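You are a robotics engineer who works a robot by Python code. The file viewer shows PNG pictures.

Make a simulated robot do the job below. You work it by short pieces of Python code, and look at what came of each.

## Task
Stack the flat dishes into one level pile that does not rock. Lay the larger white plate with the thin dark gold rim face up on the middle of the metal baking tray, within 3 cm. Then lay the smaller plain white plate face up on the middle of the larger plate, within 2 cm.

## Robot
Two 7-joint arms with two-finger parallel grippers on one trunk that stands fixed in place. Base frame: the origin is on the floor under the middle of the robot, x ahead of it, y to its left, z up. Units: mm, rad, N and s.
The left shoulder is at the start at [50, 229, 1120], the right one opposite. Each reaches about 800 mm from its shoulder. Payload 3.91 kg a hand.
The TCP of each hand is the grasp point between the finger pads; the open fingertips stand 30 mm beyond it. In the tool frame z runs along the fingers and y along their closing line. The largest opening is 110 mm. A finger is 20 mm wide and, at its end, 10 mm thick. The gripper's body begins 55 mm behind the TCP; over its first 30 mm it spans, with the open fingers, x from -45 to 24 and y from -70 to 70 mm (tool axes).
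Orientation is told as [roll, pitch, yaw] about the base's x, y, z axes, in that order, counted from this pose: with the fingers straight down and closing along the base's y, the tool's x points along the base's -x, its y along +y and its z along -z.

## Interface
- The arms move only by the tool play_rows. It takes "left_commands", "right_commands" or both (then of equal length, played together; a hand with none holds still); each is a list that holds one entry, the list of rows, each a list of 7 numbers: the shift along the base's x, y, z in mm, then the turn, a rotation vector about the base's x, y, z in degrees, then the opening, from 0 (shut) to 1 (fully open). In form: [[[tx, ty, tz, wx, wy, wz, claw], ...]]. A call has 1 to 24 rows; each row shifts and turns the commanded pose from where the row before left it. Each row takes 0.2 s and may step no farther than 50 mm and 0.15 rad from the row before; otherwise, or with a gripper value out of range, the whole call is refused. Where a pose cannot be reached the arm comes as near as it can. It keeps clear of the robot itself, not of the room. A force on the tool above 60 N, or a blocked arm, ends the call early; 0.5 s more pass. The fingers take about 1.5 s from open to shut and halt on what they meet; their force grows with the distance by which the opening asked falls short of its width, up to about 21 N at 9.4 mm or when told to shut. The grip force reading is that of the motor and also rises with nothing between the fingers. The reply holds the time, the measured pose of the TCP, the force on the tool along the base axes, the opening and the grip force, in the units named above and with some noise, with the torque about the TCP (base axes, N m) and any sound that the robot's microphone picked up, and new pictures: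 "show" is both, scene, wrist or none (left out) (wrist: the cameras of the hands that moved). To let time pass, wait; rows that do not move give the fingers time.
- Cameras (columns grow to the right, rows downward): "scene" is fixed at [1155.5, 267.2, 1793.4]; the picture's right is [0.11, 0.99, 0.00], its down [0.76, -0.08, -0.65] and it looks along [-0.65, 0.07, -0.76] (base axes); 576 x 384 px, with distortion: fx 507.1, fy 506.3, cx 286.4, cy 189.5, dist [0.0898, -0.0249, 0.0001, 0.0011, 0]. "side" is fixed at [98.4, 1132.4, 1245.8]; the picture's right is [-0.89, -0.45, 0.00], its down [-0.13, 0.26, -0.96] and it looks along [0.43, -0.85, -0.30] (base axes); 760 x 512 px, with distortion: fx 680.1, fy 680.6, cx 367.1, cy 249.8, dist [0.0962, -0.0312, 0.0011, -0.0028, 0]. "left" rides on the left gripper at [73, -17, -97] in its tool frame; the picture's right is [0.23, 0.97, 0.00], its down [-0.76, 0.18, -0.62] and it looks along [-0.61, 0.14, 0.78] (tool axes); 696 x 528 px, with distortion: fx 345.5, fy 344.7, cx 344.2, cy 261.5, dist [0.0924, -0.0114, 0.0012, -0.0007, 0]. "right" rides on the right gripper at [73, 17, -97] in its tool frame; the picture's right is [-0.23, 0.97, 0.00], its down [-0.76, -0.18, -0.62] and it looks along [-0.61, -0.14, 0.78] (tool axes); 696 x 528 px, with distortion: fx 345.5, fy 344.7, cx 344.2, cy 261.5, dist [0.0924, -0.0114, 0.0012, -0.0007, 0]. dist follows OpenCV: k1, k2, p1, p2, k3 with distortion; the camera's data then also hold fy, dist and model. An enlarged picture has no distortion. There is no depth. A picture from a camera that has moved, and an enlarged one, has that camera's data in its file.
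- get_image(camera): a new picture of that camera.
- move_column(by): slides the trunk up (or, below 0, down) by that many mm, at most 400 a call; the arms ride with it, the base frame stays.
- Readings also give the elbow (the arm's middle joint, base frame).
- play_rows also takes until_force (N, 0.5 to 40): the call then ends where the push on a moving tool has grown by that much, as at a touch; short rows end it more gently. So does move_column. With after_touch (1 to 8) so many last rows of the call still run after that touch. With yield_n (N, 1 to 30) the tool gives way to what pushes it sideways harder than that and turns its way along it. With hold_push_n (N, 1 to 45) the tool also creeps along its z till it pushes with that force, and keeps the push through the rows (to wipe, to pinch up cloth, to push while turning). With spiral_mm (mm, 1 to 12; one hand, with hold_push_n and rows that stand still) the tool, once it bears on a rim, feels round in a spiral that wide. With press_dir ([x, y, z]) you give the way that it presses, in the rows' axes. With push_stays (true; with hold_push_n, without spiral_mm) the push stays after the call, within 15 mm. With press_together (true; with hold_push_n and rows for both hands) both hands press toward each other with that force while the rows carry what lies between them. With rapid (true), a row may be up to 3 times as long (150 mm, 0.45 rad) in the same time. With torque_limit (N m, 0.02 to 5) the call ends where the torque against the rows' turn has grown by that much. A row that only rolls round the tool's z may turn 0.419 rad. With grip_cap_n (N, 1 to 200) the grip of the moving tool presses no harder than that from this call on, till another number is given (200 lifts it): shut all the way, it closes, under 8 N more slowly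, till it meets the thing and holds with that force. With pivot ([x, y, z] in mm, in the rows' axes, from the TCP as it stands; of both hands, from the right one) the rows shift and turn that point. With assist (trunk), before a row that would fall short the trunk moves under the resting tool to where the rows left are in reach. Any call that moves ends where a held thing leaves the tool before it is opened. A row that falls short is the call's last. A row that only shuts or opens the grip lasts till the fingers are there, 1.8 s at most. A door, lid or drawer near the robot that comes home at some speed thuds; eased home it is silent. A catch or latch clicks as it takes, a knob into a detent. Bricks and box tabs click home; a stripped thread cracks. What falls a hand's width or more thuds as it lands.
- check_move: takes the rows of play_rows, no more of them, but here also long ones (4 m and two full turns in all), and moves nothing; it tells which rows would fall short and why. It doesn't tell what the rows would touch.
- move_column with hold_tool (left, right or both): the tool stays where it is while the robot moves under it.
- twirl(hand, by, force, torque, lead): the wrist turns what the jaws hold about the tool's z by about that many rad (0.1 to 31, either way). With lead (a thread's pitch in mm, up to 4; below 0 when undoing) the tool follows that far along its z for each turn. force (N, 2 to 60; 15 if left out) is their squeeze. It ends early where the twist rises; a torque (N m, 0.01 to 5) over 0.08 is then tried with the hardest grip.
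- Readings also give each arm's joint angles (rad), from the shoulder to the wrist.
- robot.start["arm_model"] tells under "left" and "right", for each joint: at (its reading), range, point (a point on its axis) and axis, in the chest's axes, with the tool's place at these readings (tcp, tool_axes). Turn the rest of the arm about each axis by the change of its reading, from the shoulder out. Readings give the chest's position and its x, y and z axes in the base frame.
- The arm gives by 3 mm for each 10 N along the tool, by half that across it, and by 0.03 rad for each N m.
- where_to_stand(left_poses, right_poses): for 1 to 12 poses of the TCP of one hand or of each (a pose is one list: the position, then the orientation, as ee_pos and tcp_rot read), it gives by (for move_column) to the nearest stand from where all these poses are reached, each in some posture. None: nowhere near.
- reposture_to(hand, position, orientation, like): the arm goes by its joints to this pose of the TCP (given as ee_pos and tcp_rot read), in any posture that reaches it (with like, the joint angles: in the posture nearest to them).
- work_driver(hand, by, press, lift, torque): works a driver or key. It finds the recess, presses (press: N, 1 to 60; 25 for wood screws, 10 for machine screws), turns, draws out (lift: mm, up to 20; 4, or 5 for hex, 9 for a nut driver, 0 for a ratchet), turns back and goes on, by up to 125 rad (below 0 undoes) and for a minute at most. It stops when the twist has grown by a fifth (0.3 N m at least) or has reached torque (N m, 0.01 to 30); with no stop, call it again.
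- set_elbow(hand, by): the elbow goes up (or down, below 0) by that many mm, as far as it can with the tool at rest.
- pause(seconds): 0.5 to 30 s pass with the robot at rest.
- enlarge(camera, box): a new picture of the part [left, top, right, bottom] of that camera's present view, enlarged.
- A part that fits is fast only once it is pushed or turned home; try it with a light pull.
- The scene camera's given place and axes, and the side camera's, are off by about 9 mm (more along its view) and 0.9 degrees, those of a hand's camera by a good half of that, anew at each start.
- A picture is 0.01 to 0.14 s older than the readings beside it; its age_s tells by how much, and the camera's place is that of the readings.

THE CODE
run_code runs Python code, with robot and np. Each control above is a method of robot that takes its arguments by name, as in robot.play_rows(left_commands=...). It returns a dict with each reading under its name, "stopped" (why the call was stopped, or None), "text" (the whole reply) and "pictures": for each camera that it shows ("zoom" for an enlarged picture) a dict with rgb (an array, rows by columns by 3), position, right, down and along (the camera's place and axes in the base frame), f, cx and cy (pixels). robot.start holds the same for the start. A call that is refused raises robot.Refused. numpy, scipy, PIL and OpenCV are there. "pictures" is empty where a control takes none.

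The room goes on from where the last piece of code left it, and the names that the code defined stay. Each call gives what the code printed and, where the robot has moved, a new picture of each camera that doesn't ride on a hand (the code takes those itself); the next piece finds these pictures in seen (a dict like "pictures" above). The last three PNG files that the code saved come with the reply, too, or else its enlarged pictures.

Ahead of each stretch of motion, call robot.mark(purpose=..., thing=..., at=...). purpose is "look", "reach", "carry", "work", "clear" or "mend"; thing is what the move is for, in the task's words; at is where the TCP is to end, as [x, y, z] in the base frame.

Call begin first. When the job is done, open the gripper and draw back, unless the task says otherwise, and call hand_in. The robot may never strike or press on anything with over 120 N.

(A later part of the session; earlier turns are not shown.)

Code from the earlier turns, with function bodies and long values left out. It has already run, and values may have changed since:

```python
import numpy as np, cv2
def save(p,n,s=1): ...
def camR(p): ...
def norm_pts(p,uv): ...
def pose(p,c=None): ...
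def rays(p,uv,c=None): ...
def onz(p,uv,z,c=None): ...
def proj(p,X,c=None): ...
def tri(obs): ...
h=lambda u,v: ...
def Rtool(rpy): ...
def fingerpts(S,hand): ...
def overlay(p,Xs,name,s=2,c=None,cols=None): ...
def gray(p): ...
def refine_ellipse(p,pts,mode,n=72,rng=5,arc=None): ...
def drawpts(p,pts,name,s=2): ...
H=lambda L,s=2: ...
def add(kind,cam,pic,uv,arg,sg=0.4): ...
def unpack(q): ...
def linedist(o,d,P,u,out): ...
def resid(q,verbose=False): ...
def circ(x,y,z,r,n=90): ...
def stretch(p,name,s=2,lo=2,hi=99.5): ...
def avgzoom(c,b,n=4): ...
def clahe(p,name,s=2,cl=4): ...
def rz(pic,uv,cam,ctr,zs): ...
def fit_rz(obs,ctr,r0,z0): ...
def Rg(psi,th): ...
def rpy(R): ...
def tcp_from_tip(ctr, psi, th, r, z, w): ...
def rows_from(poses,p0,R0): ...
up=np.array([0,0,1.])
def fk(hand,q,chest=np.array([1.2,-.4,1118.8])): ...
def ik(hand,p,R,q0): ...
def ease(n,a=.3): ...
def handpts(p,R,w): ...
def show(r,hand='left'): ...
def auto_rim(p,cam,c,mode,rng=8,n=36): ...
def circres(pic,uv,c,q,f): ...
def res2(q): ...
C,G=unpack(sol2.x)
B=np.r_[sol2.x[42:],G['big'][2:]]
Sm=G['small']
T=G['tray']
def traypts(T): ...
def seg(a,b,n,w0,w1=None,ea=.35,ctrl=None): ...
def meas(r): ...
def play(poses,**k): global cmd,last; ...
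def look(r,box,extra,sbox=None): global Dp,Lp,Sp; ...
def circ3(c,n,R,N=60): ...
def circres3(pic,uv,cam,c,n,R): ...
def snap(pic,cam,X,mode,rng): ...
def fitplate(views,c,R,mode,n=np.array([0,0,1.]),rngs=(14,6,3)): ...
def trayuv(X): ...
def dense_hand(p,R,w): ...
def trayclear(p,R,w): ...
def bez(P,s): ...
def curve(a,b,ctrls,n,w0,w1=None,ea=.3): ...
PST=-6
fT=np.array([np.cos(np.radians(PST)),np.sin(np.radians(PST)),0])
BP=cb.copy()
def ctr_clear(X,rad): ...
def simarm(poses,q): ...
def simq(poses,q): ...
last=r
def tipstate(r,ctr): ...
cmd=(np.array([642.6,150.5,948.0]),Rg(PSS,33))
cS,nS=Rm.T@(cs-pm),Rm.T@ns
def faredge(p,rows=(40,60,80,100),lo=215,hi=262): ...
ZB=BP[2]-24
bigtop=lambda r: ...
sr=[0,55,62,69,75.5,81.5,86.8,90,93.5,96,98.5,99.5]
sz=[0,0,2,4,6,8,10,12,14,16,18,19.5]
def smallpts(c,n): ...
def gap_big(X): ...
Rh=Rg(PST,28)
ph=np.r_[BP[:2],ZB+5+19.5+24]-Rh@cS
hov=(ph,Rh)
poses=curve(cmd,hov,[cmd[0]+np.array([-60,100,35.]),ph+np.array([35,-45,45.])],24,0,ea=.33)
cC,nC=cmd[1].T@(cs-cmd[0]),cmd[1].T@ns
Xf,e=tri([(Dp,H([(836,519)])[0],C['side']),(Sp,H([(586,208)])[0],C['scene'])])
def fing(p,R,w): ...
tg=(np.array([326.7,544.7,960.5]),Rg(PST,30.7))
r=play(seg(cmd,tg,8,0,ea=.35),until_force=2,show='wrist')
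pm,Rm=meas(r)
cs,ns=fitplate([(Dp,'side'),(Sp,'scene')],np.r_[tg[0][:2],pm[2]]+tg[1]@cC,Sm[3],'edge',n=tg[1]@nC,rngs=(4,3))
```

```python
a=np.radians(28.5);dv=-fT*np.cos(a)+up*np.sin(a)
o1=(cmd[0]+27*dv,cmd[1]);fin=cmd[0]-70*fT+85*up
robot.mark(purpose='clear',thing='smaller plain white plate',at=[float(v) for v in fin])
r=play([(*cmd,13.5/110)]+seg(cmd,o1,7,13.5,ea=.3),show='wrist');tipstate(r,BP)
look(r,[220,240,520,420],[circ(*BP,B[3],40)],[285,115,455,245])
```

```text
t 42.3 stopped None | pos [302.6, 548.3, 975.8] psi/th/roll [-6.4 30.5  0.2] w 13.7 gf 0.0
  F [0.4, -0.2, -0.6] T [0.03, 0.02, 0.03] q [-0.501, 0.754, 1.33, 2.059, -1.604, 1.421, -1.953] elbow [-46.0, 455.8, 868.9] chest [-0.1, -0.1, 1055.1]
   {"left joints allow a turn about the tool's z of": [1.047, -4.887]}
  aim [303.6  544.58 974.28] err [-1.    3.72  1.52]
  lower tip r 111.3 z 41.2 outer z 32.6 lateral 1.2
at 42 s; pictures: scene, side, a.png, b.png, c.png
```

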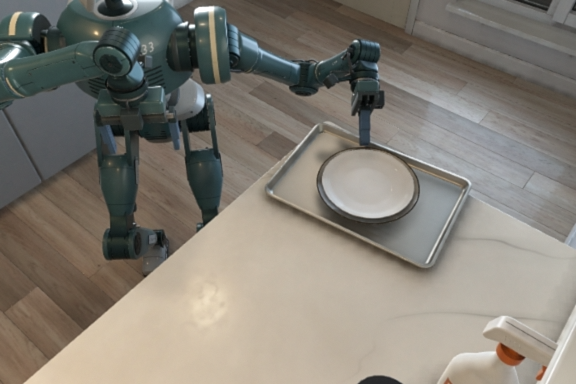

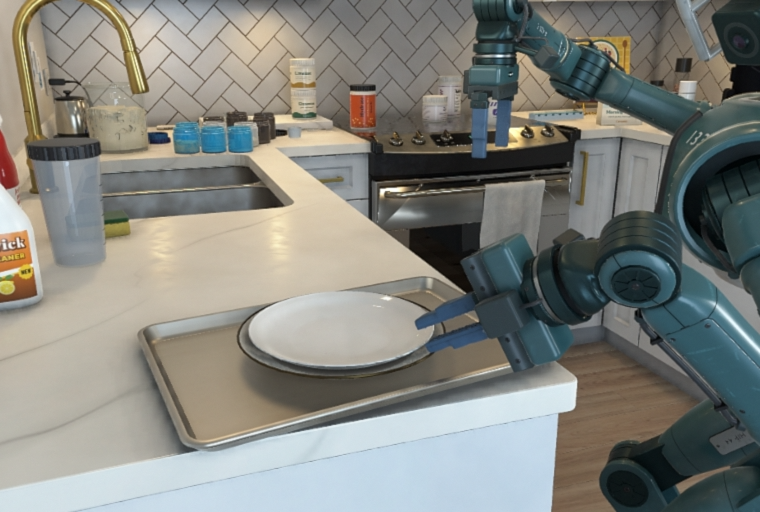

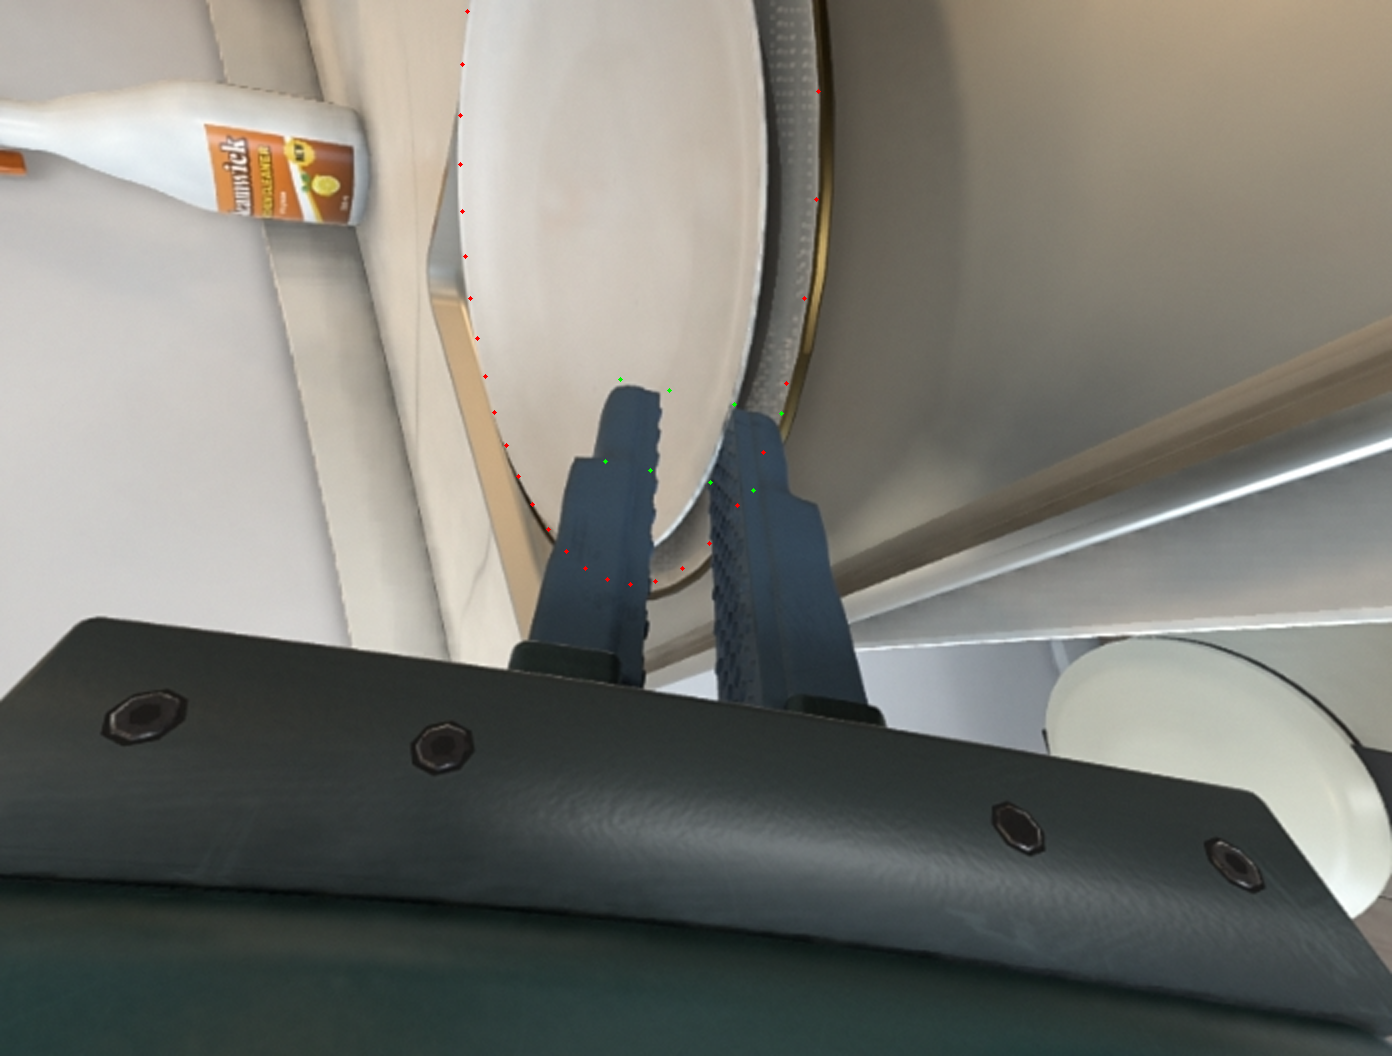

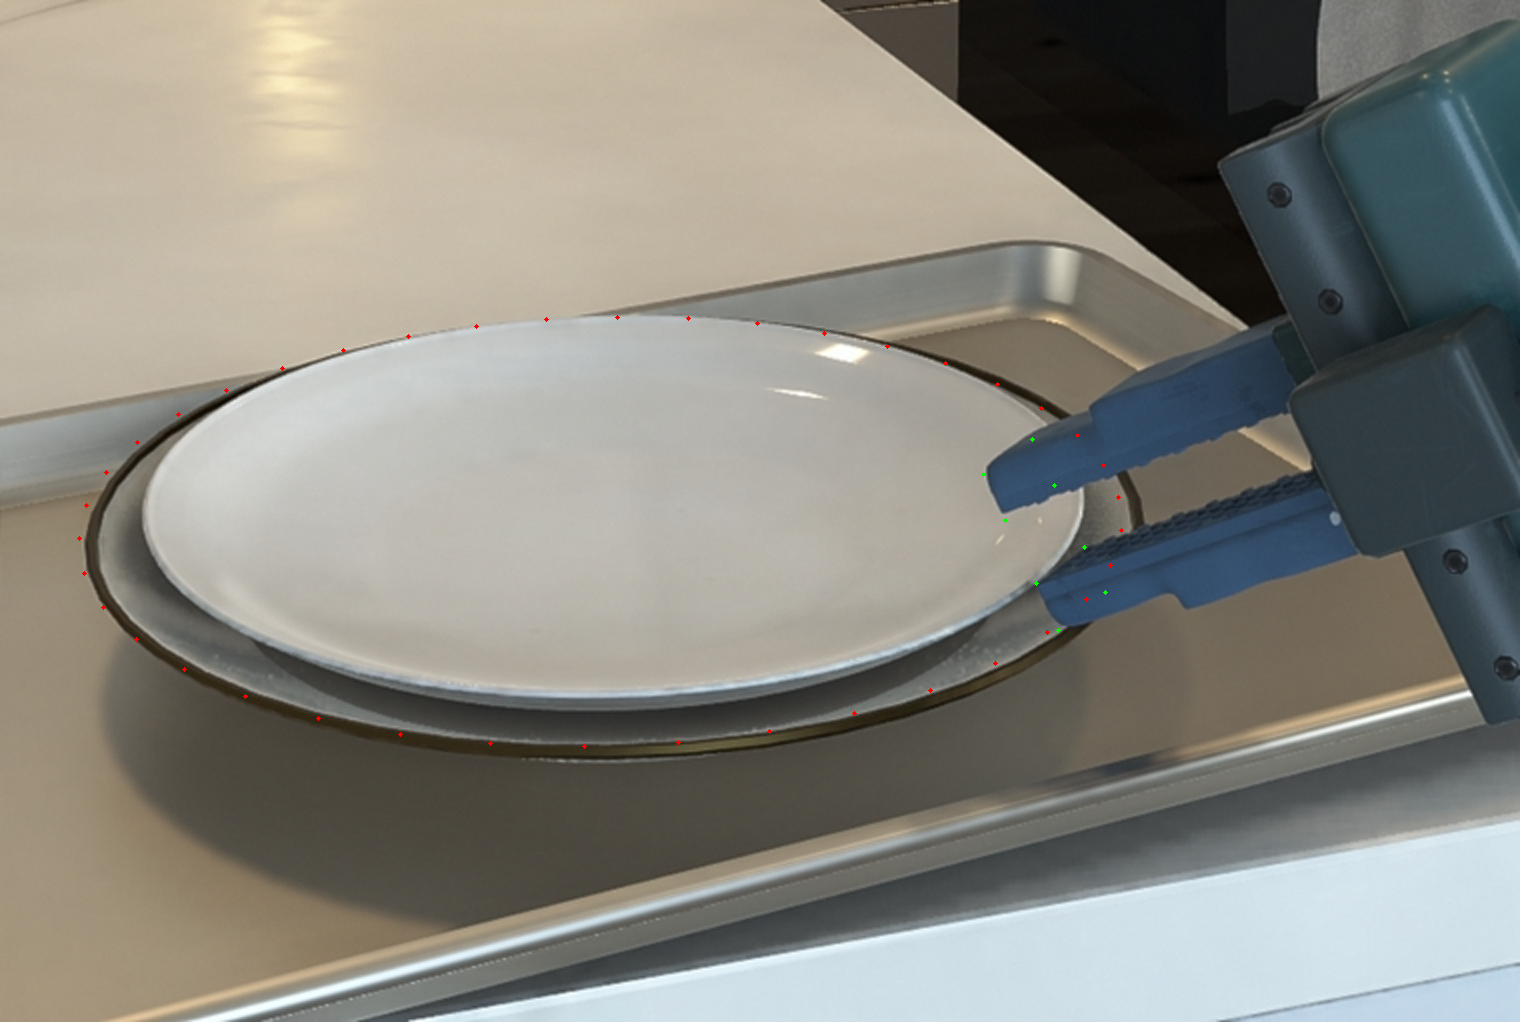

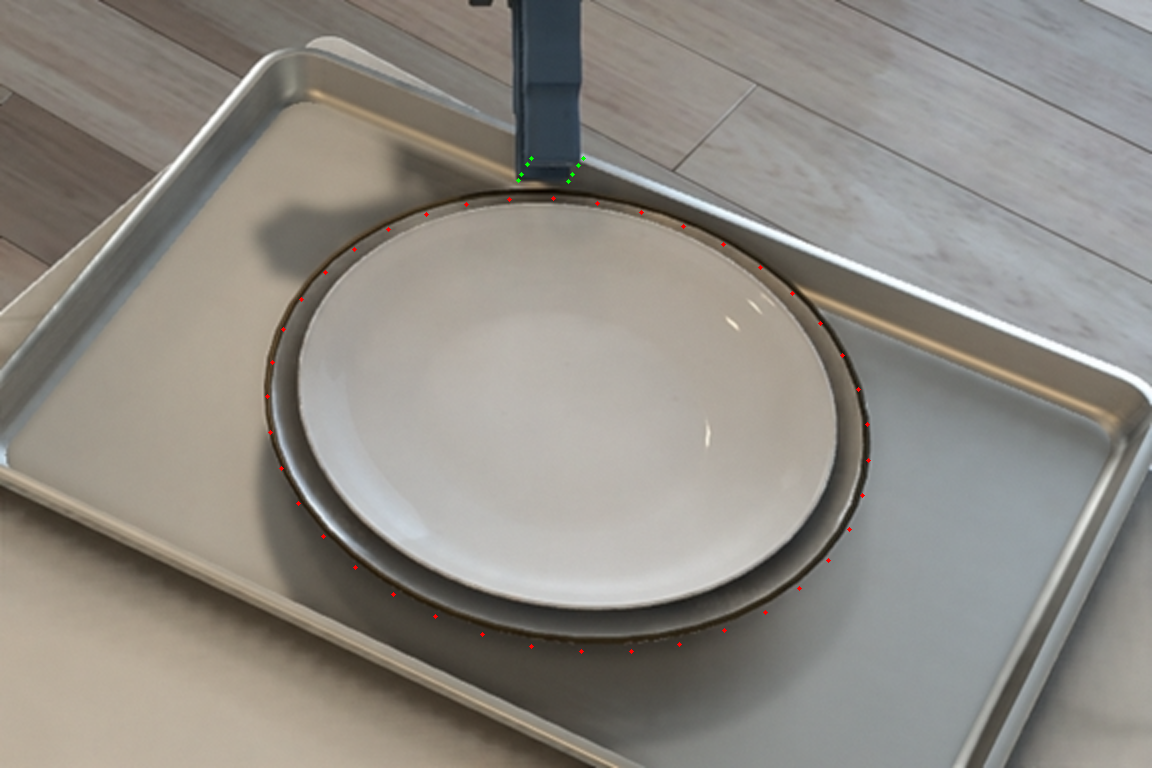

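```python
print([l for l in last['text'].split('\n') if 'sound' in l.lower() or 'heard' in l.lower()])
fin=(cmd[0]-50*fT+115*up,cmd[1])
poses=curve(cmd,fin,[cmd[0]-35*fT+35*up],10,13.5,ea=.35)
poses=[(p,R,float(np.interp(p[2]-cmd[0][2],[15,112],[13.5/110,1]))) for p,R,w in poses]
print([(round(dense_hand(p,R,w*110)[:,2].min()-BP[2]),float(trayclear(p,R,w*110))) for p,R,w in poses])
robot.mark(purpose='clear',thing='smaller plain white plate',at=[float(v) for v in fin[0]])
r=play(poses)
Dp=robot.enlarge(camera='side',box=[215,255,465,410])['pictures']['zoom'];Sp=robot.enlarge(camera='scene',box=[300,138,436,234])['pictures']['zoom']
cb,nb=fitplate([(Dp,'side'),(Sp,'scene')],BP-5*fT,B[3],'dark',rngs=(8,4,3))
cs,ns=fitplate([(Dp,'side'),(Sp,'scene')],cb+[-1,0,2.],Sm[3],'edge',rngs=(7,4,3))
print('big-tray',cb[:2]-T[:2],'small-big',cs-cb)
overlay(Dp,[circ3(cb,nb,B[3]),circ3(cs,ns,Sm[3])],'a.png',c=C['side'])
S2=robot.enlarge(camera='scene',box=[250,105,490,275])['pictures']['zoom']
overlay(S2,[circ3(cb,nb,B[3]),circ3(cs,ns,Sm[3]),traypts(T)],'b.png',c=C['scene'])
```

```text
[]
[(5, 25.3), (11, 29.8), (21, 35.5), (30, 40.4), (40, 49.9), (51, 60.3), (61, 71.7), (69, 80.2), (74, 85.5), (76, 88.2)]
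t 45.2 stopped None | pos [251.8, 553.3, 1090.0] psi/th/roll [-6.2 30.4  0.1] w 109.6 gf 0.1
  F [0.6, -0.2, -0.9] T [-0.02, 0.02, 0.0] q [-0.513, 0.981, 1.67, 1.981, -1.442, 1.7, -1.792] elbow [-30.3, 498.9, 919.7] chest [-0.1, -0.1, 1055.1]
   {"left joints allow a turn about the tool's z of": [1.222, -4.887]}
  aim [ 253.88  549.81 1089.28] err [-2.08  3.49  0.72]
  plate [431.18 532.66 941.49] rim above counter 28.0 tilt xy deg [-0.32  0.37] med res 0.19
  plate [431.82 532.37 946.58] rim above counter 33.1 tilt xy deg [0.01 0.25] med res 0.11
big-tray [-0.41 -1.96] small-big [ 0.65 -0.3   5.1 ]
at 45 s; pictures: scene, side, a.png, b.png
```

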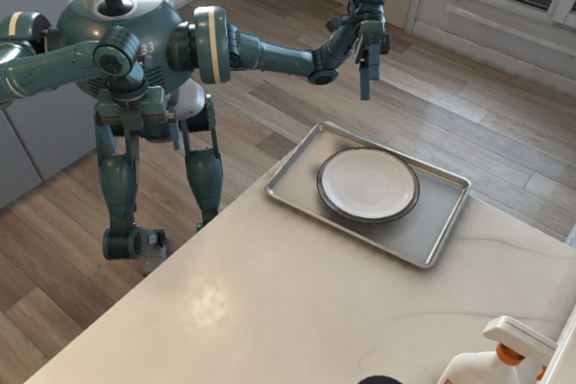

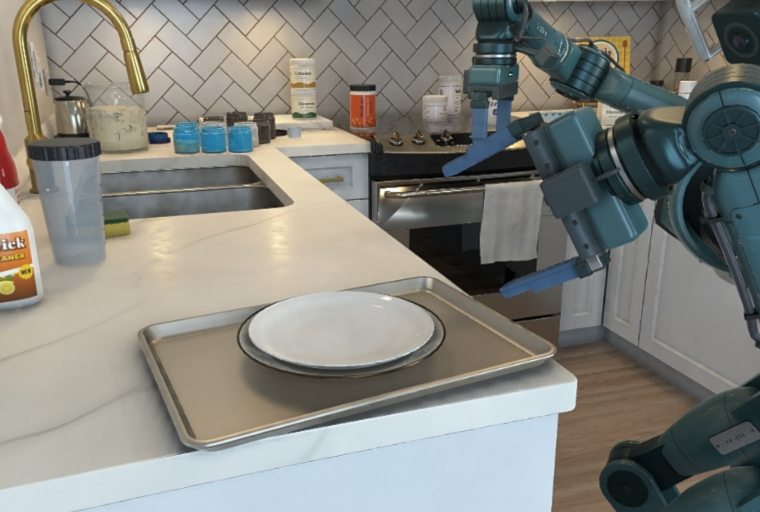

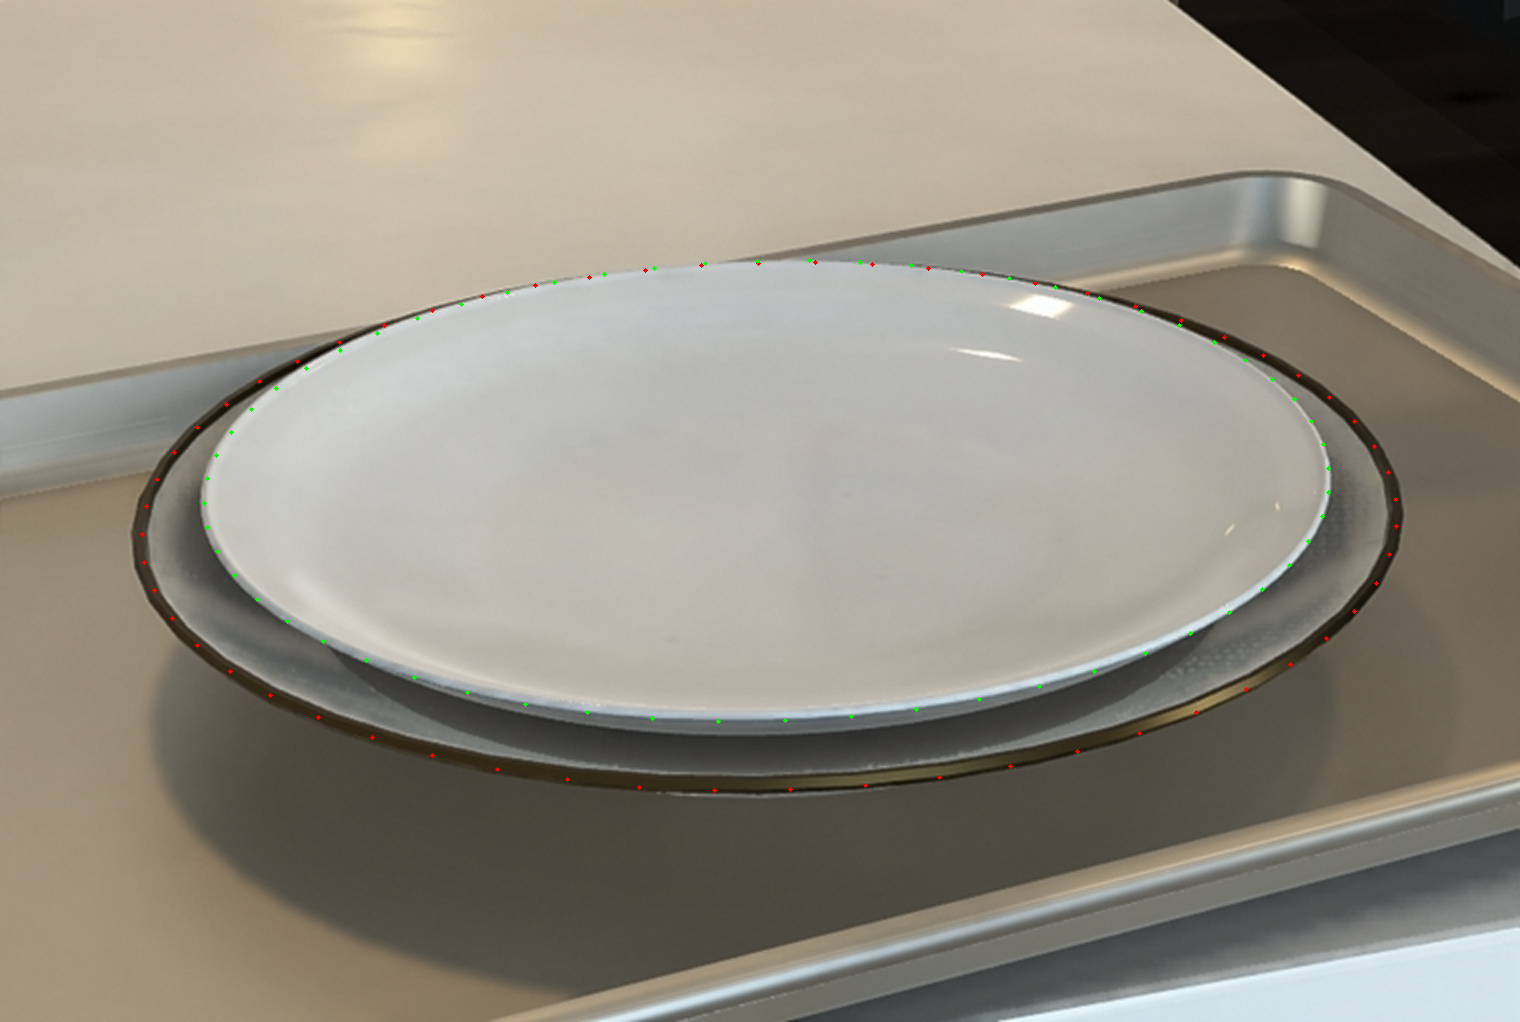

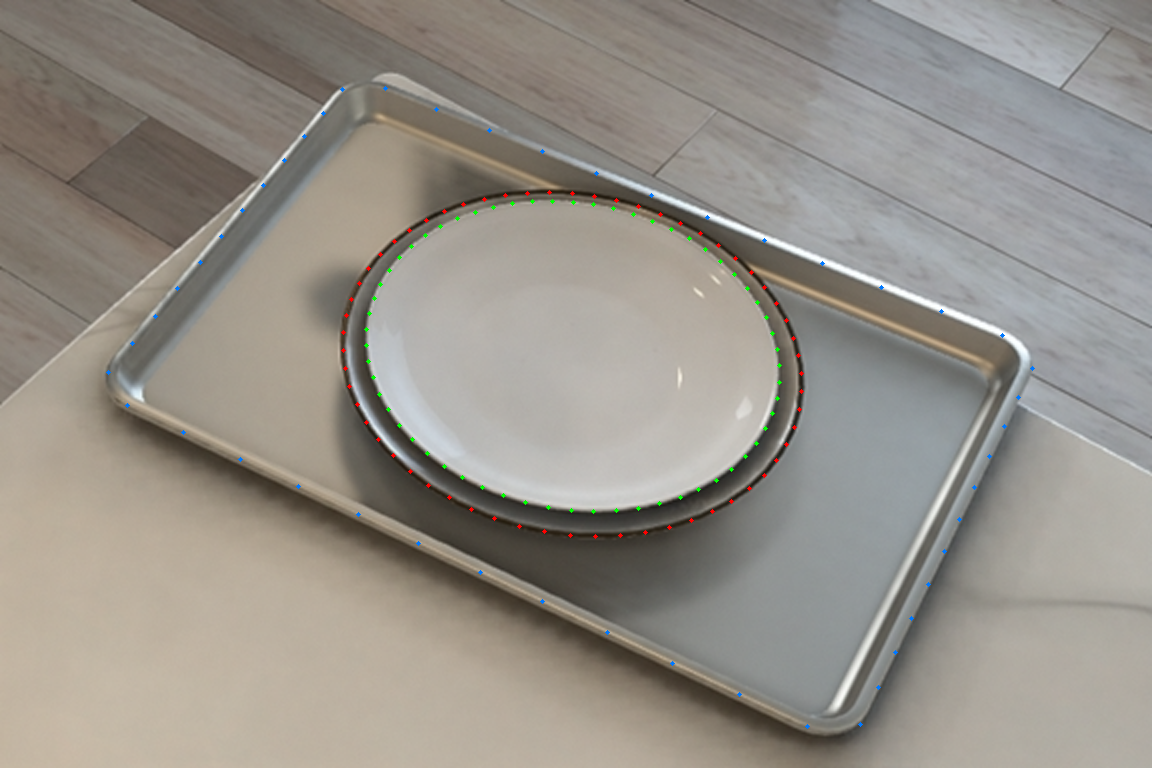

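Request:
hand_in()

```text
Handed in.
```

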